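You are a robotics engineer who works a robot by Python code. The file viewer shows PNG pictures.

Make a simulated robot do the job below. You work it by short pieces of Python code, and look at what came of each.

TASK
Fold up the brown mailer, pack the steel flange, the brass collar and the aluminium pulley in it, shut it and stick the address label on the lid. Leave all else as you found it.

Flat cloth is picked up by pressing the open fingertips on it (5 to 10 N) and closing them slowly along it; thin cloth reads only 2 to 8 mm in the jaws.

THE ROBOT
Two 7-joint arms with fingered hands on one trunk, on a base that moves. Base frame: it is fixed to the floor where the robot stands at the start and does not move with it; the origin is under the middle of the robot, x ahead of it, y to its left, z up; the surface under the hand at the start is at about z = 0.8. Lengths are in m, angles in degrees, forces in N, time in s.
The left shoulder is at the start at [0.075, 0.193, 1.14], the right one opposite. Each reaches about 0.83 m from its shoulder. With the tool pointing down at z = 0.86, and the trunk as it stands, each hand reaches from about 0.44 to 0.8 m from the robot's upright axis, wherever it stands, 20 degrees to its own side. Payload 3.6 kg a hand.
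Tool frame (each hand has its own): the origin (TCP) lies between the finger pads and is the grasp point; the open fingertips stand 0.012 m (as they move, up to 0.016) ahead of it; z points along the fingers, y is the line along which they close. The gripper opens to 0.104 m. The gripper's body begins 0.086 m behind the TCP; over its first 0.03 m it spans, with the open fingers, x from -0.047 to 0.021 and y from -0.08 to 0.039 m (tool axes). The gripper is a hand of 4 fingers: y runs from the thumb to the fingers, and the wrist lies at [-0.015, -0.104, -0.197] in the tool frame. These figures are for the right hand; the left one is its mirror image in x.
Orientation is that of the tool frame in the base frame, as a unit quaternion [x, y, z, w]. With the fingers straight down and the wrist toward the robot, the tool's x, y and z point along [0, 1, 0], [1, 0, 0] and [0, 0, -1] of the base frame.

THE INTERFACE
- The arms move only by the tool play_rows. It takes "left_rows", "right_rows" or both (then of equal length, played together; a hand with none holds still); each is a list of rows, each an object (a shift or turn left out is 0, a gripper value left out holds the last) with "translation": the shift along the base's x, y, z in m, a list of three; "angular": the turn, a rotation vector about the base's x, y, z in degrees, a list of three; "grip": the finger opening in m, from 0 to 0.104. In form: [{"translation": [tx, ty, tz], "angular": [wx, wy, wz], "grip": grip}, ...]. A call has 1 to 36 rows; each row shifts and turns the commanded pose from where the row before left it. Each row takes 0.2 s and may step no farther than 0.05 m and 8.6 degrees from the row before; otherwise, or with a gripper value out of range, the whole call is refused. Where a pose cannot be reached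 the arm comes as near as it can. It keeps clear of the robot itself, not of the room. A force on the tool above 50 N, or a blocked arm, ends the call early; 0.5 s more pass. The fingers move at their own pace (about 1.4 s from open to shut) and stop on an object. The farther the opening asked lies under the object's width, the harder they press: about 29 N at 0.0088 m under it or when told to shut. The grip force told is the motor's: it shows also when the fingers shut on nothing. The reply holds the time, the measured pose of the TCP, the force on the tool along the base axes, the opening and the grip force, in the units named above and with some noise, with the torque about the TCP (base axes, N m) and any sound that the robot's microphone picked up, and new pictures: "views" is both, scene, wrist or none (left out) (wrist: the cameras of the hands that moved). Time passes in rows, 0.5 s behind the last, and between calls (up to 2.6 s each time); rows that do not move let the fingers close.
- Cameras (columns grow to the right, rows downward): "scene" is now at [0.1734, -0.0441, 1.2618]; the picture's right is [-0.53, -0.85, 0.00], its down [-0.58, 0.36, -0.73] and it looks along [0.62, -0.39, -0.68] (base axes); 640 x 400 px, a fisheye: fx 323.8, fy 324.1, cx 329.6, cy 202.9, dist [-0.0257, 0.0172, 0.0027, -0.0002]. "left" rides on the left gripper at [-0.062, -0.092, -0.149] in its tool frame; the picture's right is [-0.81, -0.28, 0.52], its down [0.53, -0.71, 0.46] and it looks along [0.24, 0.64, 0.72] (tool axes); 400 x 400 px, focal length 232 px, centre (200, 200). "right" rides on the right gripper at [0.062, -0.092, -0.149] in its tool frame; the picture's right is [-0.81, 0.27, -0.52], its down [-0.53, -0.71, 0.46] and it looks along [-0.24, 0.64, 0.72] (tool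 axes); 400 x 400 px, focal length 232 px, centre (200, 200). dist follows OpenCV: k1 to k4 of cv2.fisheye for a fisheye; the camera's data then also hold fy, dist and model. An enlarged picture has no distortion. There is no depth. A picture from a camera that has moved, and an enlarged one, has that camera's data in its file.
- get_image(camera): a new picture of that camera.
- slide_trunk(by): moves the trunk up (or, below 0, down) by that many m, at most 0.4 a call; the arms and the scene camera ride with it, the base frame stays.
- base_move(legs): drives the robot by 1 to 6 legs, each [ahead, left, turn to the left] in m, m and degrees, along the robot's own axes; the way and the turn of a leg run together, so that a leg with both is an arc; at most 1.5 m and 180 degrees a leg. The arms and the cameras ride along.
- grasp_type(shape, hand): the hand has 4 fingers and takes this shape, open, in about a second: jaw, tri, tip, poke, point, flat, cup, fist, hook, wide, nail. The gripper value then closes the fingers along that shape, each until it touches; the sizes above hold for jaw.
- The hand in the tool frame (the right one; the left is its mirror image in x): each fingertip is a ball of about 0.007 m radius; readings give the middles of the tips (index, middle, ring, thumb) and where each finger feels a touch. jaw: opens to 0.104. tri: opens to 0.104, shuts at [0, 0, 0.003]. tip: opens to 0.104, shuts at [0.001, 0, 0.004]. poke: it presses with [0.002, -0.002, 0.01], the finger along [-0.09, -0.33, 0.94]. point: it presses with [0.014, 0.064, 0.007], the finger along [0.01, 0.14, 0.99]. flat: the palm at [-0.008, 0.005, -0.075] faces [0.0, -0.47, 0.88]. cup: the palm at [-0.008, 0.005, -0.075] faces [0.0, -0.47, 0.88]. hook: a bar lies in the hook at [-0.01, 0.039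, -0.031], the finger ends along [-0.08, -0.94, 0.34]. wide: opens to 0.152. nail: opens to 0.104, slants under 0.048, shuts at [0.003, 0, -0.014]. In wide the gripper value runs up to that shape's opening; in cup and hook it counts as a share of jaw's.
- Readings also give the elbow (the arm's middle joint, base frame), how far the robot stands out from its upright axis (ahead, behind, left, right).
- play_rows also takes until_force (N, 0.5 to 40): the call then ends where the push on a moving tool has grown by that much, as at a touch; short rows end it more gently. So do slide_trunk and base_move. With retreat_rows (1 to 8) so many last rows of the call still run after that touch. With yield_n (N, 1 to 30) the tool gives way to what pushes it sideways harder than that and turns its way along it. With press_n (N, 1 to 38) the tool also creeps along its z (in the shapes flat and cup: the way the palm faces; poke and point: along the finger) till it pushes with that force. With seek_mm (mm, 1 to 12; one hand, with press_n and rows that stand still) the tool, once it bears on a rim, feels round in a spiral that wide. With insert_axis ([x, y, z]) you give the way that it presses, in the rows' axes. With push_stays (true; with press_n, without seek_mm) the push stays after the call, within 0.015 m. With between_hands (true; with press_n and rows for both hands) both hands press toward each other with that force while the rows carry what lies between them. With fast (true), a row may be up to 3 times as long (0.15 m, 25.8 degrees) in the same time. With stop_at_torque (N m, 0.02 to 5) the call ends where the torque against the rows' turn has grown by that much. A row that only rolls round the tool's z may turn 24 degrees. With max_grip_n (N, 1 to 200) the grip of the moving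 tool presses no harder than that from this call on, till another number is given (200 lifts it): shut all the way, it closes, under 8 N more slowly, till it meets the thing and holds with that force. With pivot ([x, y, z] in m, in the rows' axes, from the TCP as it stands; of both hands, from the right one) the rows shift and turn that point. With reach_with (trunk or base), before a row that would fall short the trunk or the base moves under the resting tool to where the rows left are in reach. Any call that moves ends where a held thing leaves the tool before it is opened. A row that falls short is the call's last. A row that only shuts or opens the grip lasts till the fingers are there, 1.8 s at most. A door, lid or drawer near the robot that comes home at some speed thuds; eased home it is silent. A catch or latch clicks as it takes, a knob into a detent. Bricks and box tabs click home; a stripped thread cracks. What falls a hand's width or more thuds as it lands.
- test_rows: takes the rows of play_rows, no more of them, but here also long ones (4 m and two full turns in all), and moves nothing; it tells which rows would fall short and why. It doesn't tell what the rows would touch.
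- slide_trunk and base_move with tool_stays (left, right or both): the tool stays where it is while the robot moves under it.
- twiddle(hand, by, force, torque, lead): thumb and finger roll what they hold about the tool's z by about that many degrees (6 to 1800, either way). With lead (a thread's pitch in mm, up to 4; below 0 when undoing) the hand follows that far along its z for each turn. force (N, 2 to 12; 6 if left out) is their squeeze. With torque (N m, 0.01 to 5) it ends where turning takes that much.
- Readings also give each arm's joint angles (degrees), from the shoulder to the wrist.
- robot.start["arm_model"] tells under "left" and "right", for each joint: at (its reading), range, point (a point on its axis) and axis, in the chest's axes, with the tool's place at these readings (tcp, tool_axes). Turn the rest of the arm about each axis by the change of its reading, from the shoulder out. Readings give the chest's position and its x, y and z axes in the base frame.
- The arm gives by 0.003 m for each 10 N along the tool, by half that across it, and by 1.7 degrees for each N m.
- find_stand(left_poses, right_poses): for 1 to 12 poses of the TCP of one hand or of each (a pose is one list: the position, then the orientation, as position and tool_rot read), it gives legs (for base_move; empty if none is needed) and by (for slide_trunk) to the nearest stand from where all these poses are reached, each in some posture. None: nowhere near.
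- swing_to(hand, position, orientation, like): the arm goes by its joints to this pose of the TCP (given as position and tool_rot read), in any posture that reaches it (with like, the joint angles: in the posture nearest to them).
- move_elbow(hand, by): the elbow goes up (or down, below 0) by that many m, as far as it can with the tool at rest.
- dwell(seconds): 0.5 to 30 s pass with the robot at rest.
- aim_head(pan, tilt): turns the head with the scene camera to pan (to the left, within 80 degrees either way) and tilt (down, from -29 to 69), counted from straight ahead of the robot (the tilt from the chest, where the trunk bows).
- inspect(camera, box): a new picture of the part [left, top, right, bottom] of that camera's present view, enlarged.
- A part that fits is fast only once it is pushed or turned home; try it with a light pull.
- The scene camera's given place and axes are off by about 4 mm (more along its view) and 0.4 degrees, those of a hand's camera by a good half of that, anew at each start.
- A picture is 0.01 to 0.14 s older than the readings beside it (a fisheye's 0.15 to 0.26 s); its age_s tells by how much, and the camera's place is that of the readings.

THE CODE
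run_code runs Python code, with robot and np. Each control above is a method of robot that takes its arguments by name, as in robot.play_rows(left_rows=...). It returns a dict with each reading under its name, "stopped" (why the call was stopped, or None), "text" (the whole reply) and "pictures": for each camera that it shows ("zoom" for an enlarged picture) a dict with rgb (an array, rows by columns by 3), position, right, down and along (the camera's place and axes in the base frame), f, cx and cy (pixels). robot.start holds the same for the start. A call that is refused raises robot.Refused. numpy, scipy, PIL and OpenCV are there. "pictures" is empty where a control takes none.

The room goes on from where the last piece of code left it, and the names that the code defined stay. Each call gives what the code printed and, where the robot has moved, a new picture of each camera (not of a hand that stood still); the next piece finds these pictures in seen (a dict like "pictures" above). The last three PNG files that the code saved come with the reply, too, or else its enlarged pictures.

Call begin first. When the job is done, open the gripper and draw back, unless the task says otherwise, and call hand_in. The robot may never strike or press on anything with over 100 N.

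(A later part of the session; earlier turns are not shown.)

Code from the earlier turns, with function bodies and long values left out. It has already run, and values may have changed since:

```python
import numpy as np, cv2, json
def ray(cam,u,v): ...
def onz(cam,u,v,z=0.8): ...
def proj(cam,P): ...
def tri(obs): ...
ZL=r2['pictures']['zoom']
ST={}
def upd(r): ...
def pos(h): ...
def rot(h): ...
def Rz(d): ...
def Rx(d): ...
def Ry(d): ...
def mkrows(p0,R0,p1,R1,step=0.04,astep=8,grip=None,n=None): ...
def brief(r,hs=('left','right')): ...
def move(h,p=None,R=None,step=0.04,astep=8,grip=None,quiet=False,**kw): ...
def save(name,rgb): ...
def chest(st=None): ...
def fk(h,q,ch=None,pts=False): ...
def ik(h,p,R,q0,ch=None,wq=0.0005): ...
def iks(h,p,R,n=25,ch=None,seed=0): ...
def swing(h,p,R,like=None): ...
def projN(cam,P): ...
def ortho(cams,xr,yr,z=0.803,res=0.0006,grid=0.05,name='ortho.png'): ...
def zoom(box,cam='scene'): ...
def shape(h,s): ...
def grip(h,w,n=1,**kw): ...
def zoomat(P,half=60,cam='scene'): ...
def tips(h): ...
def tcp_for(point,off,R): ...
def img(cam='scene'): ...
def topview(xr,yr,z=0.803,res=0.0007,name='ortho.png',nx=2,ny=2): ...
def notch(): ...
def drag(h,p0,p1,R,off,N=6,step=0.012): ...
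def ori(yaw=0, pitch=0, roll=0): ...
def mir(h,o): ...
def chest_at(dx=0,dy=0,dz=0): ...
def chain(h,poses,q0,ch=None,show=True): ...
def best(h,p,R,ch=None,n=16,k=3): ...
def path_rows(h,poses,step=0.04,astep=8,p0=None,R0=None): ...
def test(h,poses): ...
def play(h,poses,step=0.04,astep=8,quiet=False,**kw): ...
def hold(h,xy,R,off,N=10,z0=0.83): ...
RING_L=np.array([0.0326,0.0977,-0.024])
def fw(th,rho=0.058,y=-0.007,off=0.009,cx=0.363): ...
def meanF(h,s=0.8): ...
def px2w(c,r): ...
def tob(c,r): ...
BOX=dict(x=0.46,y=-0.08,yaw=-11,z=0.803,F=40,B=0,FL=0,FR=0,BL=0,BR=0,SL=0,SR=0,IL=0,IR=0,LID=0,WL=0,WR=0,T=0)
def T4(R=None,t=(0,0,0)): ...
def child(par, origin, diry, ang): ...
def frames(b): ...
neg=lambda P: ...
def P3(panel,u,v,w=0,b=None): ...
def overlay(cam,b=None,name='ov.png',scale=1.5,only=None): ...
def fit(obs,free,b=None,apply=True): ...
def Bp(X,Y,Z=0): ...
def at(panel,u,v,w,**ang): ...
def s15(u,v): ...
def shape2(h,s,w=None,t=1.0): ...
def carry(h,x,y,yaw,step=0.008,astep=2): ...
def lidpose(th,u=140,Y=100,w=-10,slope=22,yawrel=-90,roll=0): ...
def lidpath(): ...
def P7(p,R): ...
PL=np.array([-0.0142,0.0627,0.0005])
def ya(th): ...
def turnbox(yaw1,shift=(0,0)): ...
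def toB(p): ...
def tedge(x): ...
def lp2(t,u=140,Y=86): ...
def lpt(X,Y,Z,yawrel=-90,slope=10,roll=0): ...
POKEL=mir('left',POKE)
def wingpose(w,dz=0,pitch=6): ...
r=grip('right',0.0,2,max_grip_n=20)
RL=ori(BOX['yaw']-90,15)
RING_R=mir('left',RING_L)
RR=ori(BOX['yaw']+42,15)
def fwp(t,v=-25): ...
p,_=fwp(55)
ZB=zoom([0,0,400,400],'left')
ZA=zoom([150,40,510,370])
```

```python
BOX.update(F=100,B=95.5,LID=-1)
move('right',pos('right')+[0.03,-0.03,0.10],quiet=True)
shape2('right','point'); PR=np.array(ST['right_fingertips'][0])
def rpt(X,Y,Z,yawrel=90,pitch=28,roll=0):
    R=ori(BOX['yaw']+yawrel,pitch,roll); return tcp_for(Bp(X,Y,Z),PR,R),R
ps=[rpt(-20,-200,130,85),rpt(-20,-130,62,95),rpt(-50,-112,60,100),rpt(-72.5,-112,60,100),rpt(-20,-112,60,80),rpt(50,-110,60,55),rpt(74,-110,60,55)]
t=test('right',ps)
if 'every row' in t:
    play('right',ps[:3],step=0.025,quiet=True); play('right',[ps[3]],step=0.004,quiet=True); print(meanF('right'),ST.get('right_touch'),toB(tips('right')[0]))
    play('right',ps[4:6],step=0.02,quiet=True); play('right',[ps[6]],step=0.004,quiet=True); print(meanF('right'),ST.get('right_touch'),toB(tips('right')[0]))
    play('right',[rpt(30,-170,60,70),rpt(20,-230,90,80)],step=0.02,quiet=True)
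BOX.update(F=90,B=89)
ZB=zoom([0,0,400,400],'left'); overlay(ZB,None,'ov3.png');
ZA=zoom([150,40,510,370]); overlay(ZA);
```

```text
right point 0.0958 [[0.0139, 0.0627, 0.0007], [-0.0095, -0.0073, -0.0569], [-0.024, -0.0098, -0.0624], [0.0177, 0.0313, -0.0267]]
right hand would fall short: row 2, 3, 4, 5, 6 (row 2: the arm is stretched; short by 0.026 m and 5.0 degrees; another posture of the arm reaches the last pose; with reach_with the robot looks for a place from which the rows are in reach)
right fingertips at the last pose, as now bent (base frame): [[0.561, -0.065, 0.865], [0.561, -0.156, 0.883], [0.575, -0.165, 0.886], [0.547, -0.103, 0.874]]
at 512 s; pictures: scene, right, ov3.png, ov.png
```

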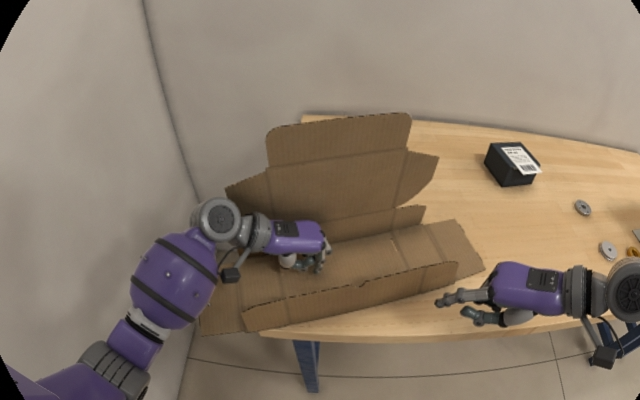

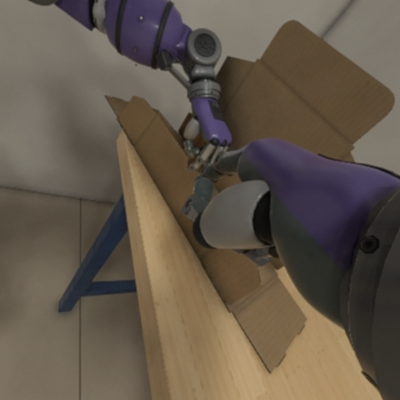

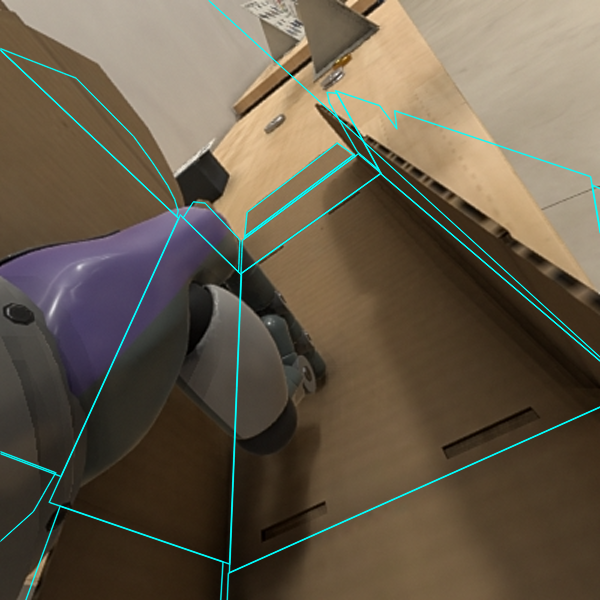

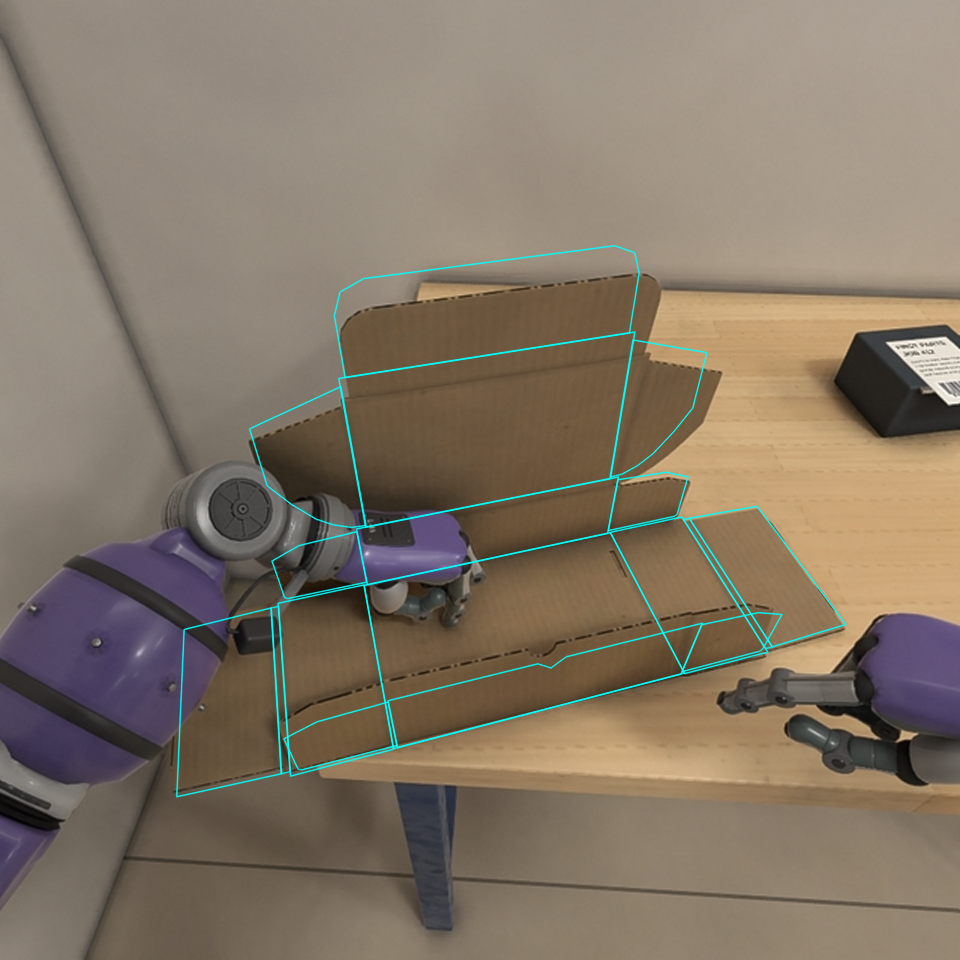

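```python
BOX.update(F=100,B=95.5,LID=-1)
play('left',[(tcp_for(Bp(0,55,30),POKEL,RL),RL),(tcp_for(Bp(-20,70,130),POKEL,RL),RL),(tcp_for(Bp(-100,180,230),POKEL,RL),RL)],step=0.03,quiet=True)
move('right',pos('right')+[0,0,0.13],quiet=True)
def goto(x,y,hd,**kw):
    x0,y0,h0=ST['robot x, y, heading']; legs=[]
    d=Rz(-h0).apply([x-x0,y-y0,0])
    if np.hypot(d[0],d[1])>0.004: legs.append([float(d[0]),float(d[1]),0])
    if abs(hd-h0)>0.7: legs.append([0,0,float(hd-h0)])
    r=upd(robot.base_move(legs=legs,**kw)); print('base',r['robot x, y, heading'],r['stopped'],ST['stands out']); return r
goto(0.03,-0.14,20)
r=upd(robot.slide_trunk(by=-0.11)); brief(r); print(ST['chest position'])
print(toB(tips('left')[0]),toB(tips('right')[0]))
ps=[rpt(-20,-200,130,85),rpt(-20,-130,62,95),rpt(-50,-112,60,100),rpt(-72.5,-112,60,100),rpt(-20,-112,60,80),rpt(50,-110,60,55),rpt(74,-110,60,55),rpt(100,-175,36,92)]
t=test('right',ps)
```

```text
base [0.0254, -0.1372, 20.1] None [0.402, 0.26, 0.49, 0.572]
left p [0.2981 0.1165 0.9191] F [-0.5, -0.2, -0.3] w 0.0 gF 0.2 J [33.0, 69.1, 5.9, 143.9, 98.2, -61.5, -19.9]
right p [ 0.4287 -0.1882  0.941 ] F [-0.8, 0.2, -0.3] w 0.0958 gF 0.1 J [74.1, 100.3, -42.9, 141.0, 118.8, -36.1, -31.6]
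[0.0906, -0.1154, 1.1065]
[-112.9749  151.4654  112.5492] [ -77.3953 -118.5862  152.912 ]
every row is in reach
right fingertips at the last pose, as now bent (base frame): [[0.608, -0.118, 0.838], [0.663, -0.19, 0.856], [0.68, -0.189, 0.859], [0.62, -0.157, 0.847]]
at 521 s; pictures: scene, right, left
```

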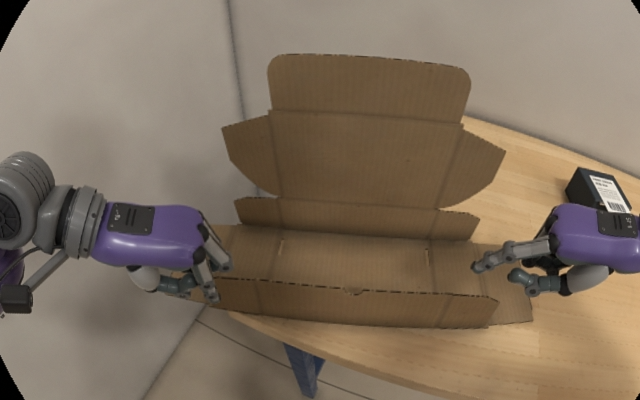

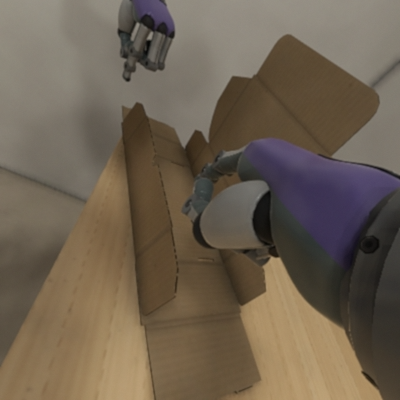

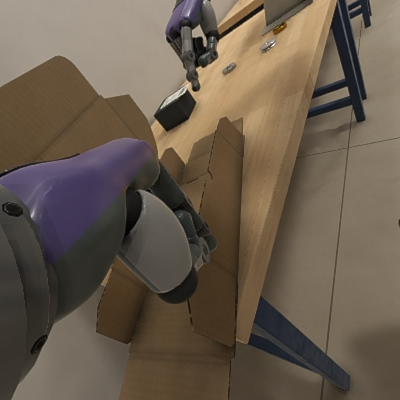

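```python
bc=[onz(ZL,*uv,0.8) for uv in((300,521),(126,428),(485,412))]; print(np.array(bc))
for z in(0.86,0.87,0.88): print(z,np.array([onz(ZL,*uv,z)[:2] for uv in((305,360),(115,275),(495,262),(310,183))]).ravel())
q=chain('right',ps,ST['right_joint angles'])
RL=ori(BOX['yaw']-85,15)
play('left',[(tcp_for(Bp(-40,100,130),POKEL,RL),RL),(tcp_for(Bp(0,30,110),POKEL,RL),RL)],quiet=True)
hold('left',Bp(0,30)[:2],RL,POKEL,14)
ZA=zoom([150,30,550,370]); overlay(ZA);
```

```text
[[ 0.7485 -0.3925  0.8   ]
 [ 0.8502 -0.3646  0.8   ]
 [ 0.7775 -0.507   0.8   ]]
0.86 [ 0.7695 -0.4081  0.8734 -0.376   0.7969 -0.5218  0.9048 -0.4939]
0.87 [ 0.7547 -0.399   0.856  -0.3678  0.7813 -0.5099  0.8866 -0.4827]
0.88 [ 0.7398 -0.39    0.8386 -0.3595  0.7658 -0.498   0.8684 -0.4715]
0 [ 74.  78. -45.  96. 145. -72. -83.] e 0.0000 0.0 mg 19 elbow [ 0.35 -0.55  1.04] wrist [ 0.6  -0.41  1.03]
1 [ 75.  62. -50.  92. 135. -73. -85.] e 0.0000 0.0 mg 29 elbow [ 0.38 -0.5   0.99] wrist [ 0.61 -0.32  0.96]
2 [ 74.  62. -51.  97. 134. -73. -85.] e 0.0000 0.0 mg 30 elbow [ 0.38 -0.5   0.98] wrist [ 0.59 -0.3   0.96]
3 [ 70.  66. -48. 102. 134. -71. -85.] e 0.0000 0.0 mg 30 elbow [ 0.37 -0.51  0.99] wrist [ 0.57 -0.31  0.96]
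4 [ 63.  72. -45. 108. 134. -51. -78.] e 0.0000 0.0 mg 30 elbow [ 0.35 -0.53  1.  ] wrist [ 0.55 -0.33  0.96]
5 [ 59.  74. -44. 117. 110. -23. -45.] e 0.0000 0.0 mg 27 elbow [ 0.34 -0.54  1.01] wrist [ 0.51 -0.31  0.96]
6 [ 65.  70. -47. 112. 110. -26. -46.] e 0.0000 0.0 mg 32 elbow [ 0.35 -0.53  1.  ] wrist [ 0.53 -0.31  0.96]
7 [ 90.  39. -47.  43. 123. -94. -97.] e 0.0000 0.0 mg 21 elbow [ 0.45 -0.38  0.97] wrist [ 0.73 -0.33  0.94]
left p [0.4459 0.0409 0.8115] F [-1.4, 1.5, 14.2] w 0.0 gF 0.1 J [66.7, 36.4, -38.7, 110.3, 83.5, -67.8, -38.9]
  >> left_mean force: [-1.12, 0.84, 11.85]
  >> left_still pressing with: 14
  >> left_touch: [[-0.0047, 0.004, 0.0113], -, -, -]
  >> right_mean force: [0.2, -0.27, -0.14]
  >> left joints allow a turn about the tool's z of: [160.0, -110.0]
[0.4447 0.0391 0.8083]
at 528 s; pictures: scene, left, ov.png
```

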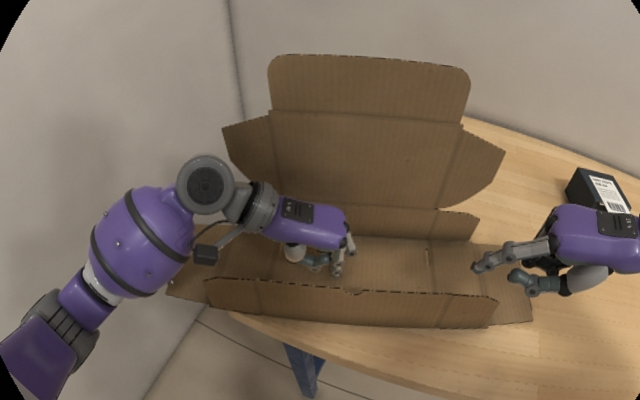

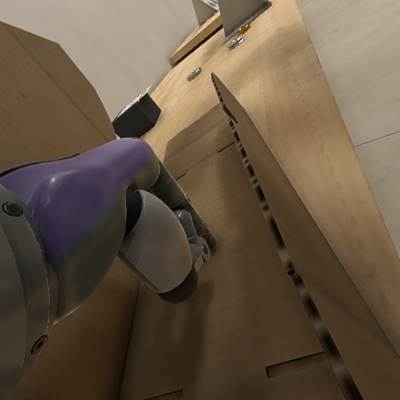

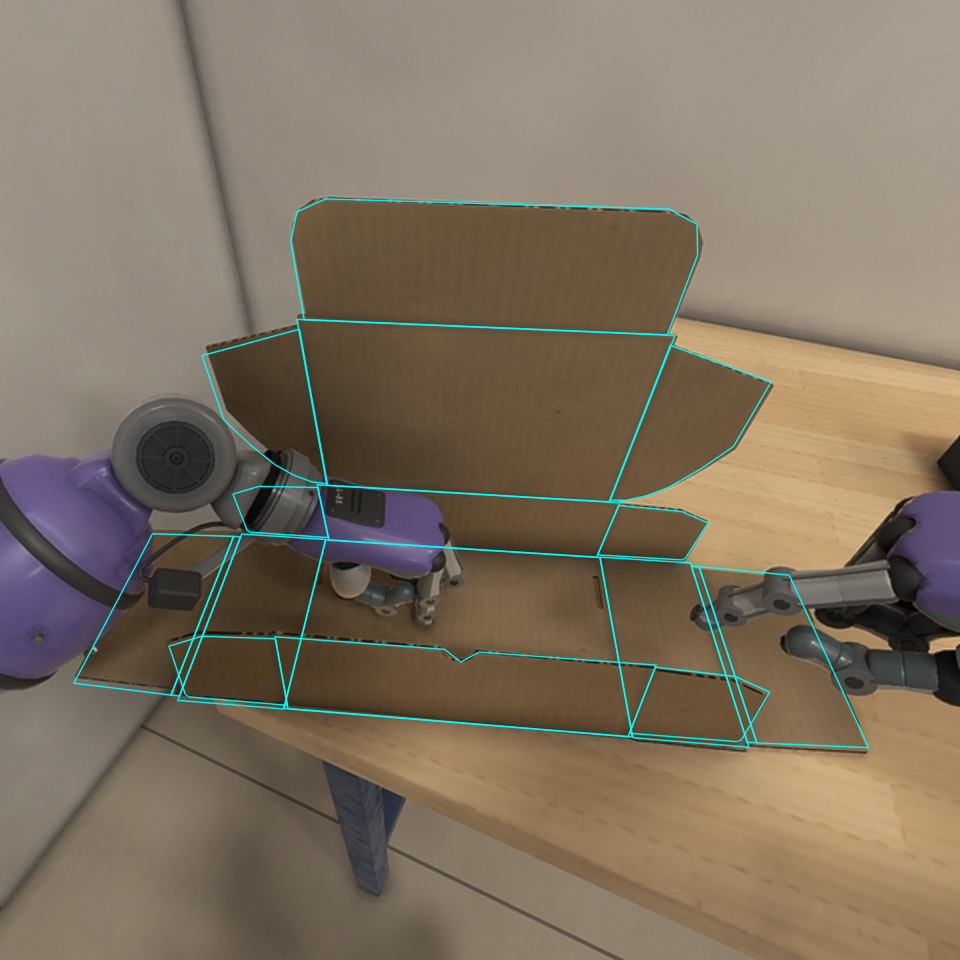

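```python
ps=[rpt(-25,-150,130,85),rpt(-25,-130,62,95),rpt(-50,-112,60,100),rpt(-73,-112,60,100),rpt(-20,-112,60,80),rpt(50,-110,60,55),rpt(74,-110,60,55)]
play('right',ps[:3],step=0.025,quiet=True); play('right',[ps[3]],step=0.004,quiet=True); print(meanF('right'),ST.get('right_touch'),toB(tips('right')[0]))
play('right',ps[4:6],step=0.02,quiet=True); play('right',[ps[6]],step=0.004,quiet=True); print(meanF('right'),ST.get('right_touch'),toB(tips('right')[0]))
play('right',[rpt(30,-170,60,70),rpt(20,-230,90,80)],step=0.02,quiet=True)
BOX.update(F=90,B=89)
ZB=zoom([0,0,400,400],'left'); overlay(ZB,None,'ov3.png');
ZA=zoom([150,30,550,370]); overlay(ZA);
```

```text
[0.26 0.11 0.22] [[0.0197, 0.0631, 0.001], None, None, None] [ -72.601  -112.9052   59.6569]
[-0.77 -0.11  0.  ] [[0.0098, 0.0682, 0.0051], None, None, None] [  70.9625 -109.4988   61.6144]
at 539 s; pictures: scene, right, ov3.png, ov.png
```

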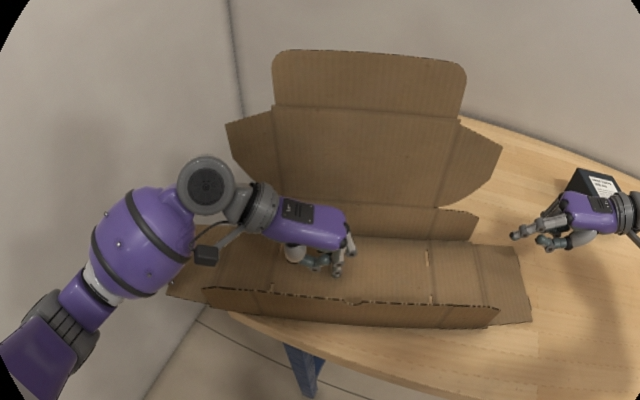

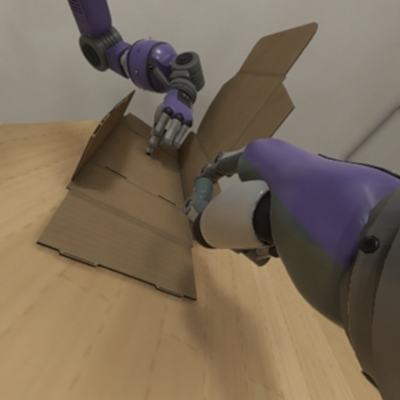

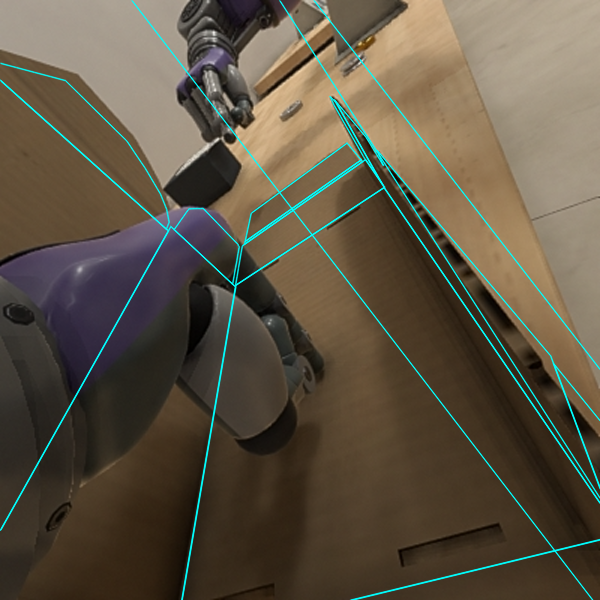

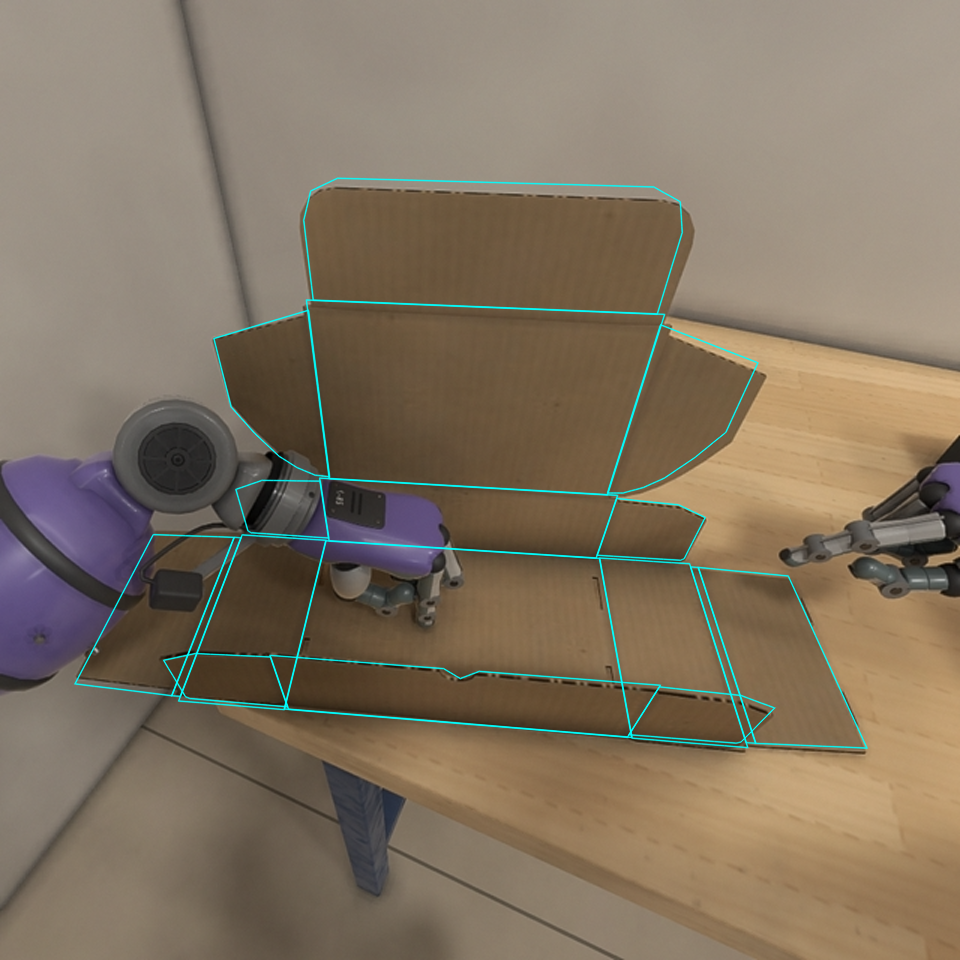

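```python
BOX.update(F=90,B=91.5)
EARV=dict(BR=1,FR=-1,BL=-1,FL=1)
def earpose(k,phi,yawrel,pitch=24,u=52,hh=36,w=-10):
    b=dict(BOX,F=90,B=90); b[k]=phi; p=P3(k,u,EARV[k]*hh,w,b=b); R=ori(BOX['yaw']+yawrel,pitch)
    return tcp_for(p,PR if k[1]=='R' else PL,R),R
def yb(phi): return float(np.interp(phi,[0,60,140],[88,85,72]))
ps=[rpt(60,-235,70,85,24),rpt(100,-225,40,88,24),earpose('BR',-10,88)]
arc=[earpose('BR',f,yb(f)) for f in range(0,141,10)]
t=test('right',ps+arc[::3])
if 'every row' in t:
    play('right',ps,step=0.02,quiet=True)
    for seg in(arc[:4],arc[4:10],arc[10:]):
        play('right',seg,step=0.005,quiet=True); print(toB(tips('right')[0]).round(0),meanF('right',0.8),ST.get('right_touch'))
    ZA=zoom([300,150,550,350]); overlay(ZA,dict(BOX,BR=140),'ov2.png')
    play('right',[earpose('BR',f,yb(f)) for f in(125,110,95,80)]+[rpt(20,-200,50,80,24),rpt(-20,-240,90,75,24)],step=0.012,quiet=True)
    ZA=zoom([300,150,550,350]); overlay(ZA,dict(BOX,BR=95));
```

```text
every row is in reach
right fingertips at the last pose, as now bent (base frame): [[0.52, -0.073, 0.839], [0.552, -0.157, 0.863], [0.568, -0.16, 0.867], [0.52, -0.113, 0.851]]
[  66. -173.   34.] [4.77 0.07 0.28] [[0.0195, 0.066, 0.005], None, None, None]
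[  31. -135.   39.] [ 8.77 -3.95  1.9 ] [[0.0179, 0.0673, 0.0059], None, None, None]
[ 29. -90.  37.] [ 0.8  -6.51  2.1 ] [None, None, None, [0.0261, 0.0315, -0.0262]]
at 556 s; pictures: scene, right, ov2.png, ov.png
```

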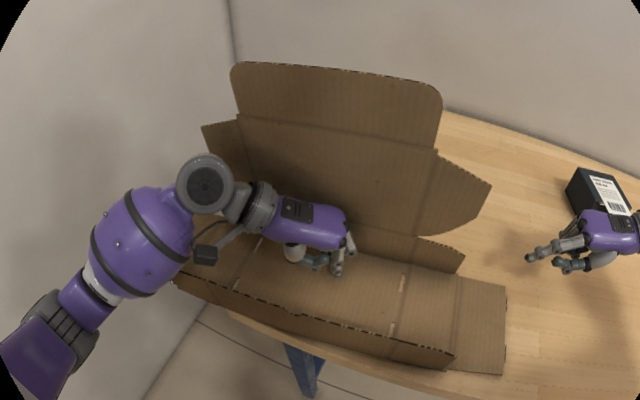

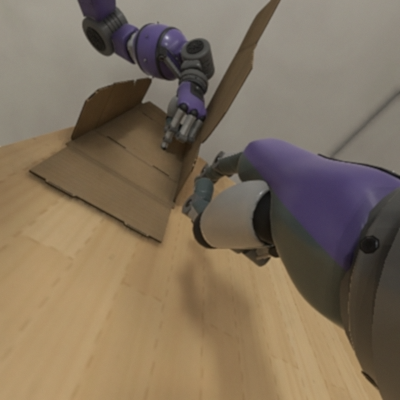

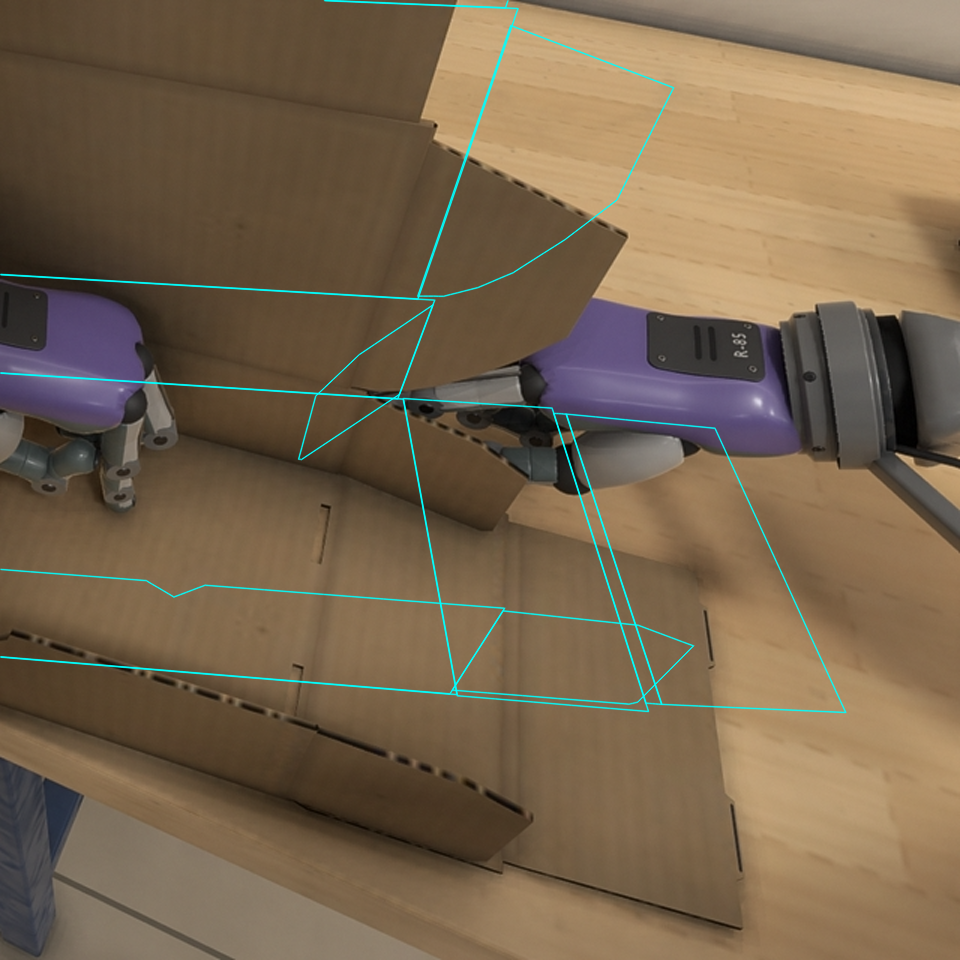

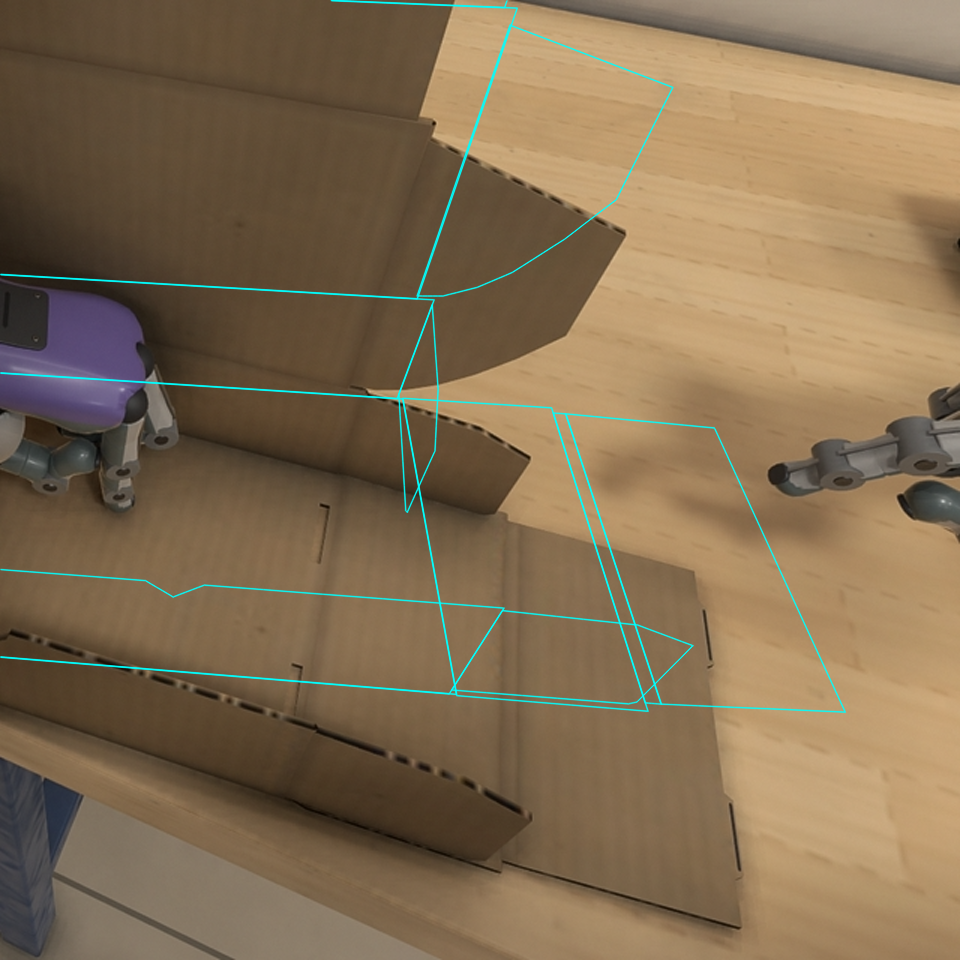

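```python
move('left',pos('left')+[0,0,0.004],quiet=True)
RL2=ori(0-80,15)
play('left',[(pos('left')+[-0.01,0,0.12],RL),(pos('left')+[-0.03,0.2,0.16],RL)],quiet=True)
BOX.update(x=0.44,y=0.02,yaw=5,B=97)
ZA=zoom([150,30,550,390]); overlay(ZA);
```

```text
at 559 s; pictures: scene, left, ov.png
```

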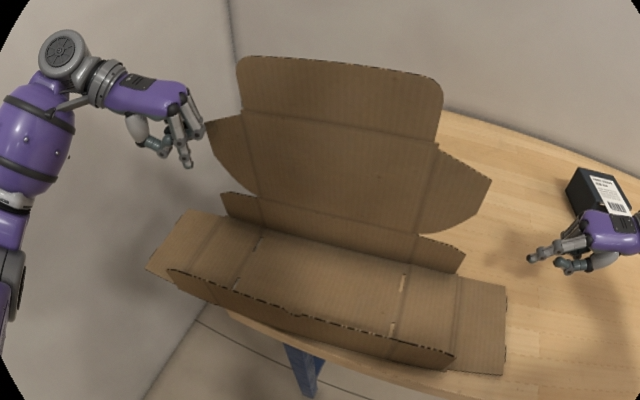

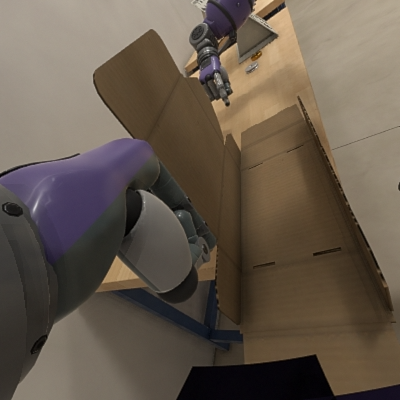

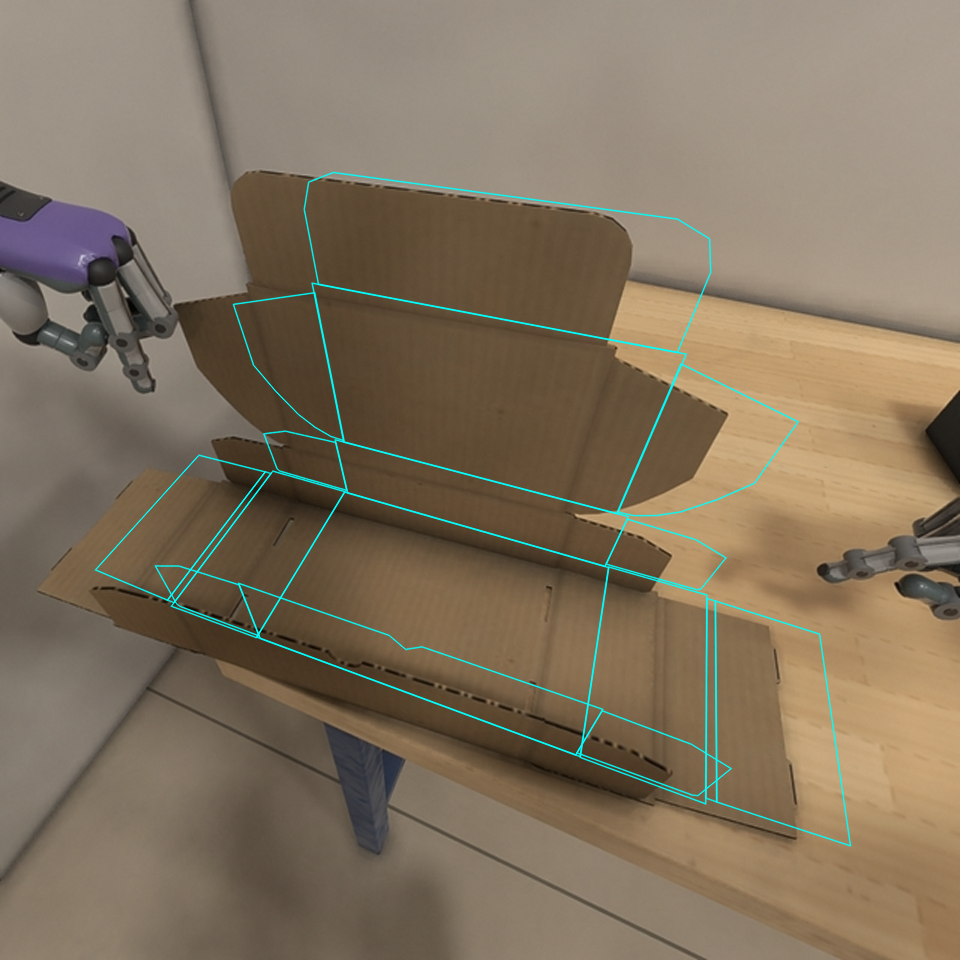

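```python
BOX.update(x=0.425,y=0.055,yaw=5,B=97,F=90,BR=3)
fit([(ZA,('IL',75.5,73.5),s15(38,590)),(ZA,('IL',75.5,-73.5),s15(147,468)),(ZA,('IR',75.5,73.5),s15(768,626)),(ZA,('IR',75.5,-73.5),s15(796,835)),(ZA,('LID',154,112.5),s15(247,283)),(ZA,('LID',154,-112.5),s15(616,347)),(ZA,('WR',68.5,123.5),s15(727,412)),(ZA,('BR',74.5,59.5),s15(671,553)),(ZA,('BL',74.5,-59.5),s15(211,441)),(ZA,('BR',0,75),s15(585,517)),(ZA,('F',66,0),s15(345,664)),(ZA,('FR',74.5,-59.5),s15(672,772)),(ZA,('FL',74.5,59.5),s15(92,588))],['x','y','yaw','B','LID','F','BR'])
move('left',pos('left')+[-0.03,0.05,0.0],quiet=True)
goto(-0.06,0.0,6)
shape2('right','jaw',0.045)
RG=ori(BOX['yaw']); pg=P3('F',45,25,-1.5)
ps=[(pg+[0,-0.15,0.16],ori(40)),(pg+[0,0,0.08],RG),(pg,RG),(pg+[0.045,-0.04,0],RG)]
t=test('right',ps)
```

```text
{'x': 0.418, 'y': 0.0515, 'yaw': 7.5686, 'B': 94.6904, 'LID': -0.0818, 'F': 87.1938, 'BR': 1.1598} res [ 0.2 -0.3  0.9 -0.6 -0.2 -0.2 -0.2  1.1  0.4  1.1 -0.2 -0.2  0.2 -0.5  1.   0.1  1.   0.5 -6.6 -0.8  2.   0.8  1.1  0.2  0.1 -0.2]
base [-0.0536, -0.0058, 6.2] None [0.542, 0.279, 0.538, 0.591]
right jaw 0.0444 [[0.0059, 0.029, 0.0047], [-0.0109, 0.0298, 0.0043], [-0.0266, 0.0299, 0.0007], [-0.0002, -0.03, 0.0032]]
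right hand would fall short: row 3, 4, 5, 6 (row 3: joint 4 at its end (1 is at the shoulder); short by 0.07 m and 13.0 degrees; another posture of the arm reaches the last pose; with reach_with the robot looks for a place from which the rows are in reach)
right fingertips at the last pose, as now bent (base frame): [[0.411, -0.015, 0.844], [0.413, -0.032, 0.844], [0.416, -0.047, 0.847], [0.353, -0.029, 0.845]]
at 568 s; pictures: scene, right, left
```

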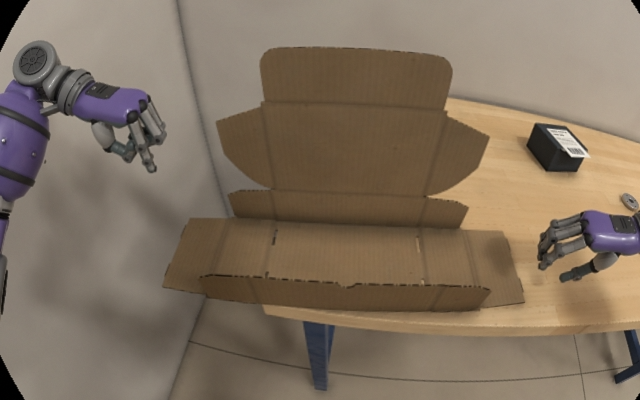

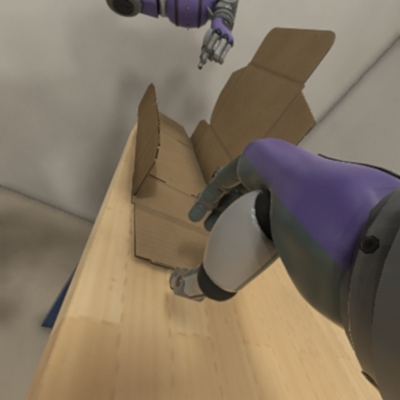

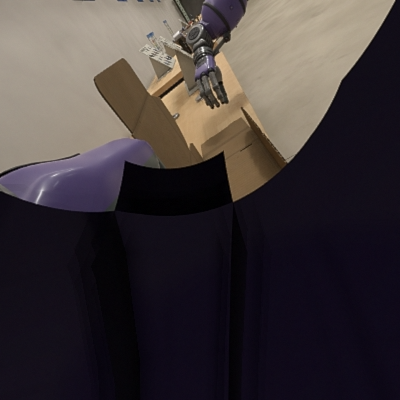

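```python
print(ST['left_joint angles'],ST['right_joint angles'])
shape2('right','point')
RL=ori(BOX['yaw']-80,12)
play('left',[(tcp_for(Bp(-20,150,170),POKEL,RL),RL),(tcp_for(Bp(-10,10,120),POKEL,RL),RL)],quiet=True)
hold('left',Bp(-10,10)[:2],RL,POKEL,18)
ps=[rpt(0,-220,110,70),rpt(40,-112,60,55),rpt(77,-110,60,55)]
def yb(phi): return float(np.interp(phi,[0,60,140],[86,82,60]))
def ep(k,f,y): return earpose(k,f,y,pitch=10,u=60,hh=14)
ps2=[rpt(30,-170,60,70),rpt(50,-240,60,82,12),rpt(104,-225,30,86,10),ep('BR',-12,86)]
arc=[ep('BR',f,yb(f)) for f in range(0,141,10)]
t=test('right',ps+ps2+arc[::3])
if 'every row' in t:
    play('right',ps[:2],step=0.025,quiet=True); play('right',[ps[2]],step=0.004,quiet=True)
    play('right',ps2,step=0.02,quiet=True); print(ST['right_joint angles'])
    r=play('right',arc[:5],step=0.005,quiet=True,until_force=4); print(toB(tips('right')[0]).round(0),meanF('right',0.8),ST.get('right_touch'))
    ZA=zoom([300,150,550,350]); overlay(ZA,dict(BOX,BR=40,B=88),'ov2.png');
```

```text
[80.6, 55.8, -16.8, 87.9, 112.5, -99.8, -56.4] [61.8, 86.3, -41.7, 98.1, 147.7, -62.1, -88.6]
right point 0.0002 [[0.0146, 0.0629, 0.0001], [-0.0098, -0.0079, -0.0569], [-0.0254, -0.0095, -0.0644], [0.0188, 0.0309, -0.0262]]
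left p [0.4097 0.0622 0.8127] F [-1.3, -0.5, 17.7] w 0.0 gF 0.1 J [69.1, 34.7, -40.9, 110.7, 75.6, -67.5, -29.2]
  >> left_mean force: [-0.96, -0.16, 14.64]
  >> left_still pressing with: 18
  >> left_touch: [[-0.0056, 0.0032, 0.0107], -, -, -]
  >> right_mean force: [-0.09, -0.09, -0.02]
  >> left joints allow a turn about the tool's z of: [170.0, -130.0]
[0.4084 0.0624 0.809 ]
every row is in reach
right fingertips at the last pose, as now bent (base frame): [[0.452, -0.043, 0.818], [0.452, -0.125, 0.862], [0.466, -0.132, 0.868], [0.438, -0.076, 0.839]]
[95.1, 40.5, -54.3, 53.2, 110.6, -83.5, -83.9]
[  49. -175.   12.] [ 1.46 -1.2  -0.4 ] [[0.0187, 0.0705, 0.0048], None, None, None]
at 591 s; pictures: scene, right, left, ov2.png
```

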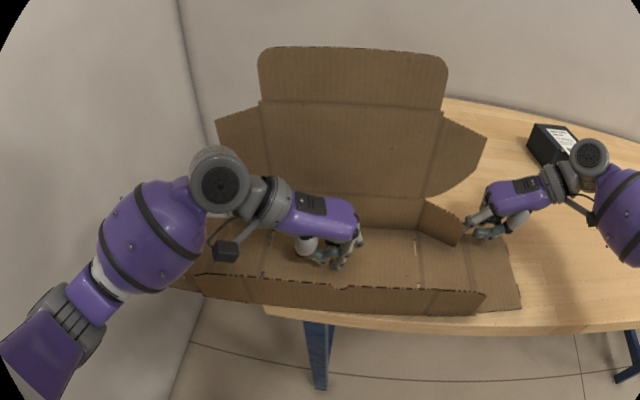

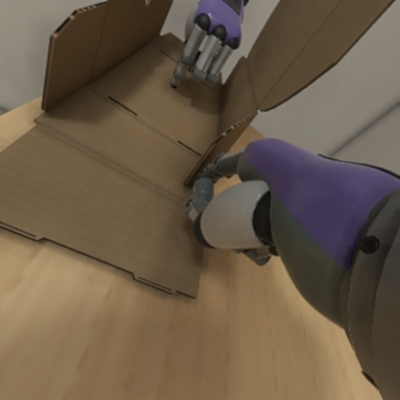

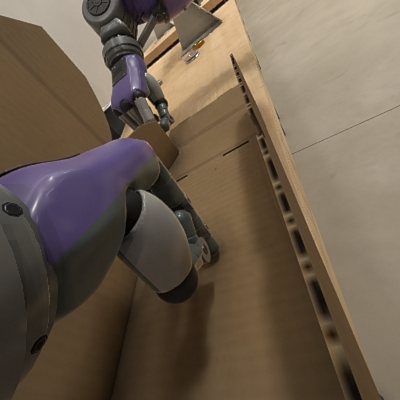

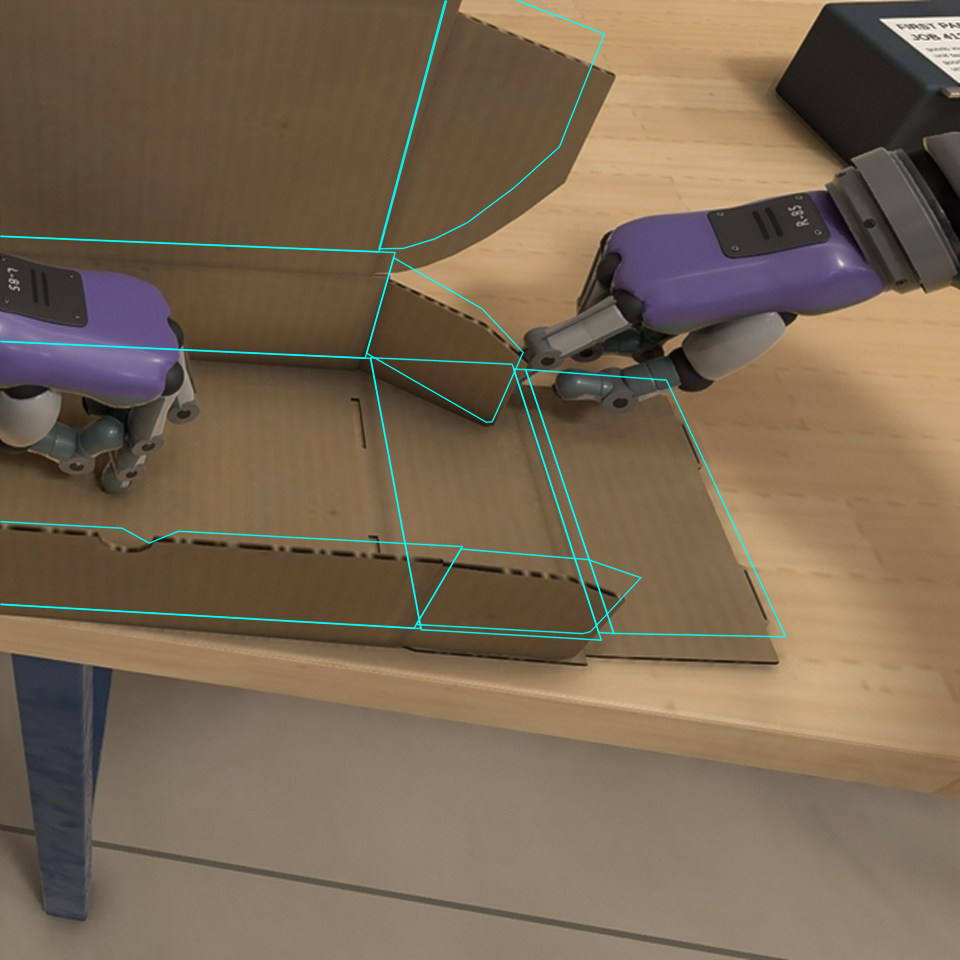

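```python
fit([(ZA,('IR',75.5,73.5),s15(668,385)),(ZA,('IR',75.5,-73.5),s15(778,661)),(ZA,('SR',78.5,-80),s15(587,663)),(ZA,('WR',68.5,123.5),s15(613,73)),(ZA,('BR',0,75),s15(391,278)),(ZA,('BR',74.5,7),s15(490,424)),(ZA,('F',66,0),s15(128,549)),(ZA,('FR',74.5,-59.5),s15(625,600)),(ZA,('base',79.5,-120.5),s15(367,370))],['x','y','yaw','B','F','BR'])
for fs in([50,60,70,80,90],[100,110,120],[130,140]):
    r=play('right',[ep('BR',f,yb(f)) for f in fs],step=0.005,quiet=True,until_force=3.5); print(toB(tips('right')[0]).round(0),meanF('right',0.8),ST.get('right_touch'))
    if r['stopped']: break
ZA=zoom([300,150,550,350]); overlay(ZA,dict(BOX,BR=140),'ov2.png')
if not r['stopped']:
    play('right',[ep('BR',f,yb(f)) for f in(125,110,95,80)]+[rpt(15,-190,40,80,12),rpt(-20,-230,90,75,15)],step=0.012,quiet=True)
    ZA=zoom([300,150,550,350]); overlay(ZA,dict(BOX,BR=95));
```

```text
{'x': 0.4138, 'y': 0.0569, 'yaw': 5.9547, 'B': 93.8577, 'F': 86.7037, 'BR': 30.8188} res [-1.2  7.  -0.2 -0.4  0.6 -3.   2.  -0.6 -0.8 -0.7  2.2  1.1 -0.1  0.9  1.1 -1.2 -4.9 -2.3]
[  17. -130.   15.] [-0.14 -0.7   0.19] [[0.0195, 0.0693, 0.0053], None, None, None]
[ 25. -99.  15.] [-0.31 -1.    0.46] [[0.0102, 0.0687, 0.0043], None, None, None]
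[ 33. -82.  17.] [-0.95 -0.55  0.36] [[0.0105, 0.068, 0.006], None, None, None]
at 608 s; pictures: scene, right, ov2.png, ov.png
```

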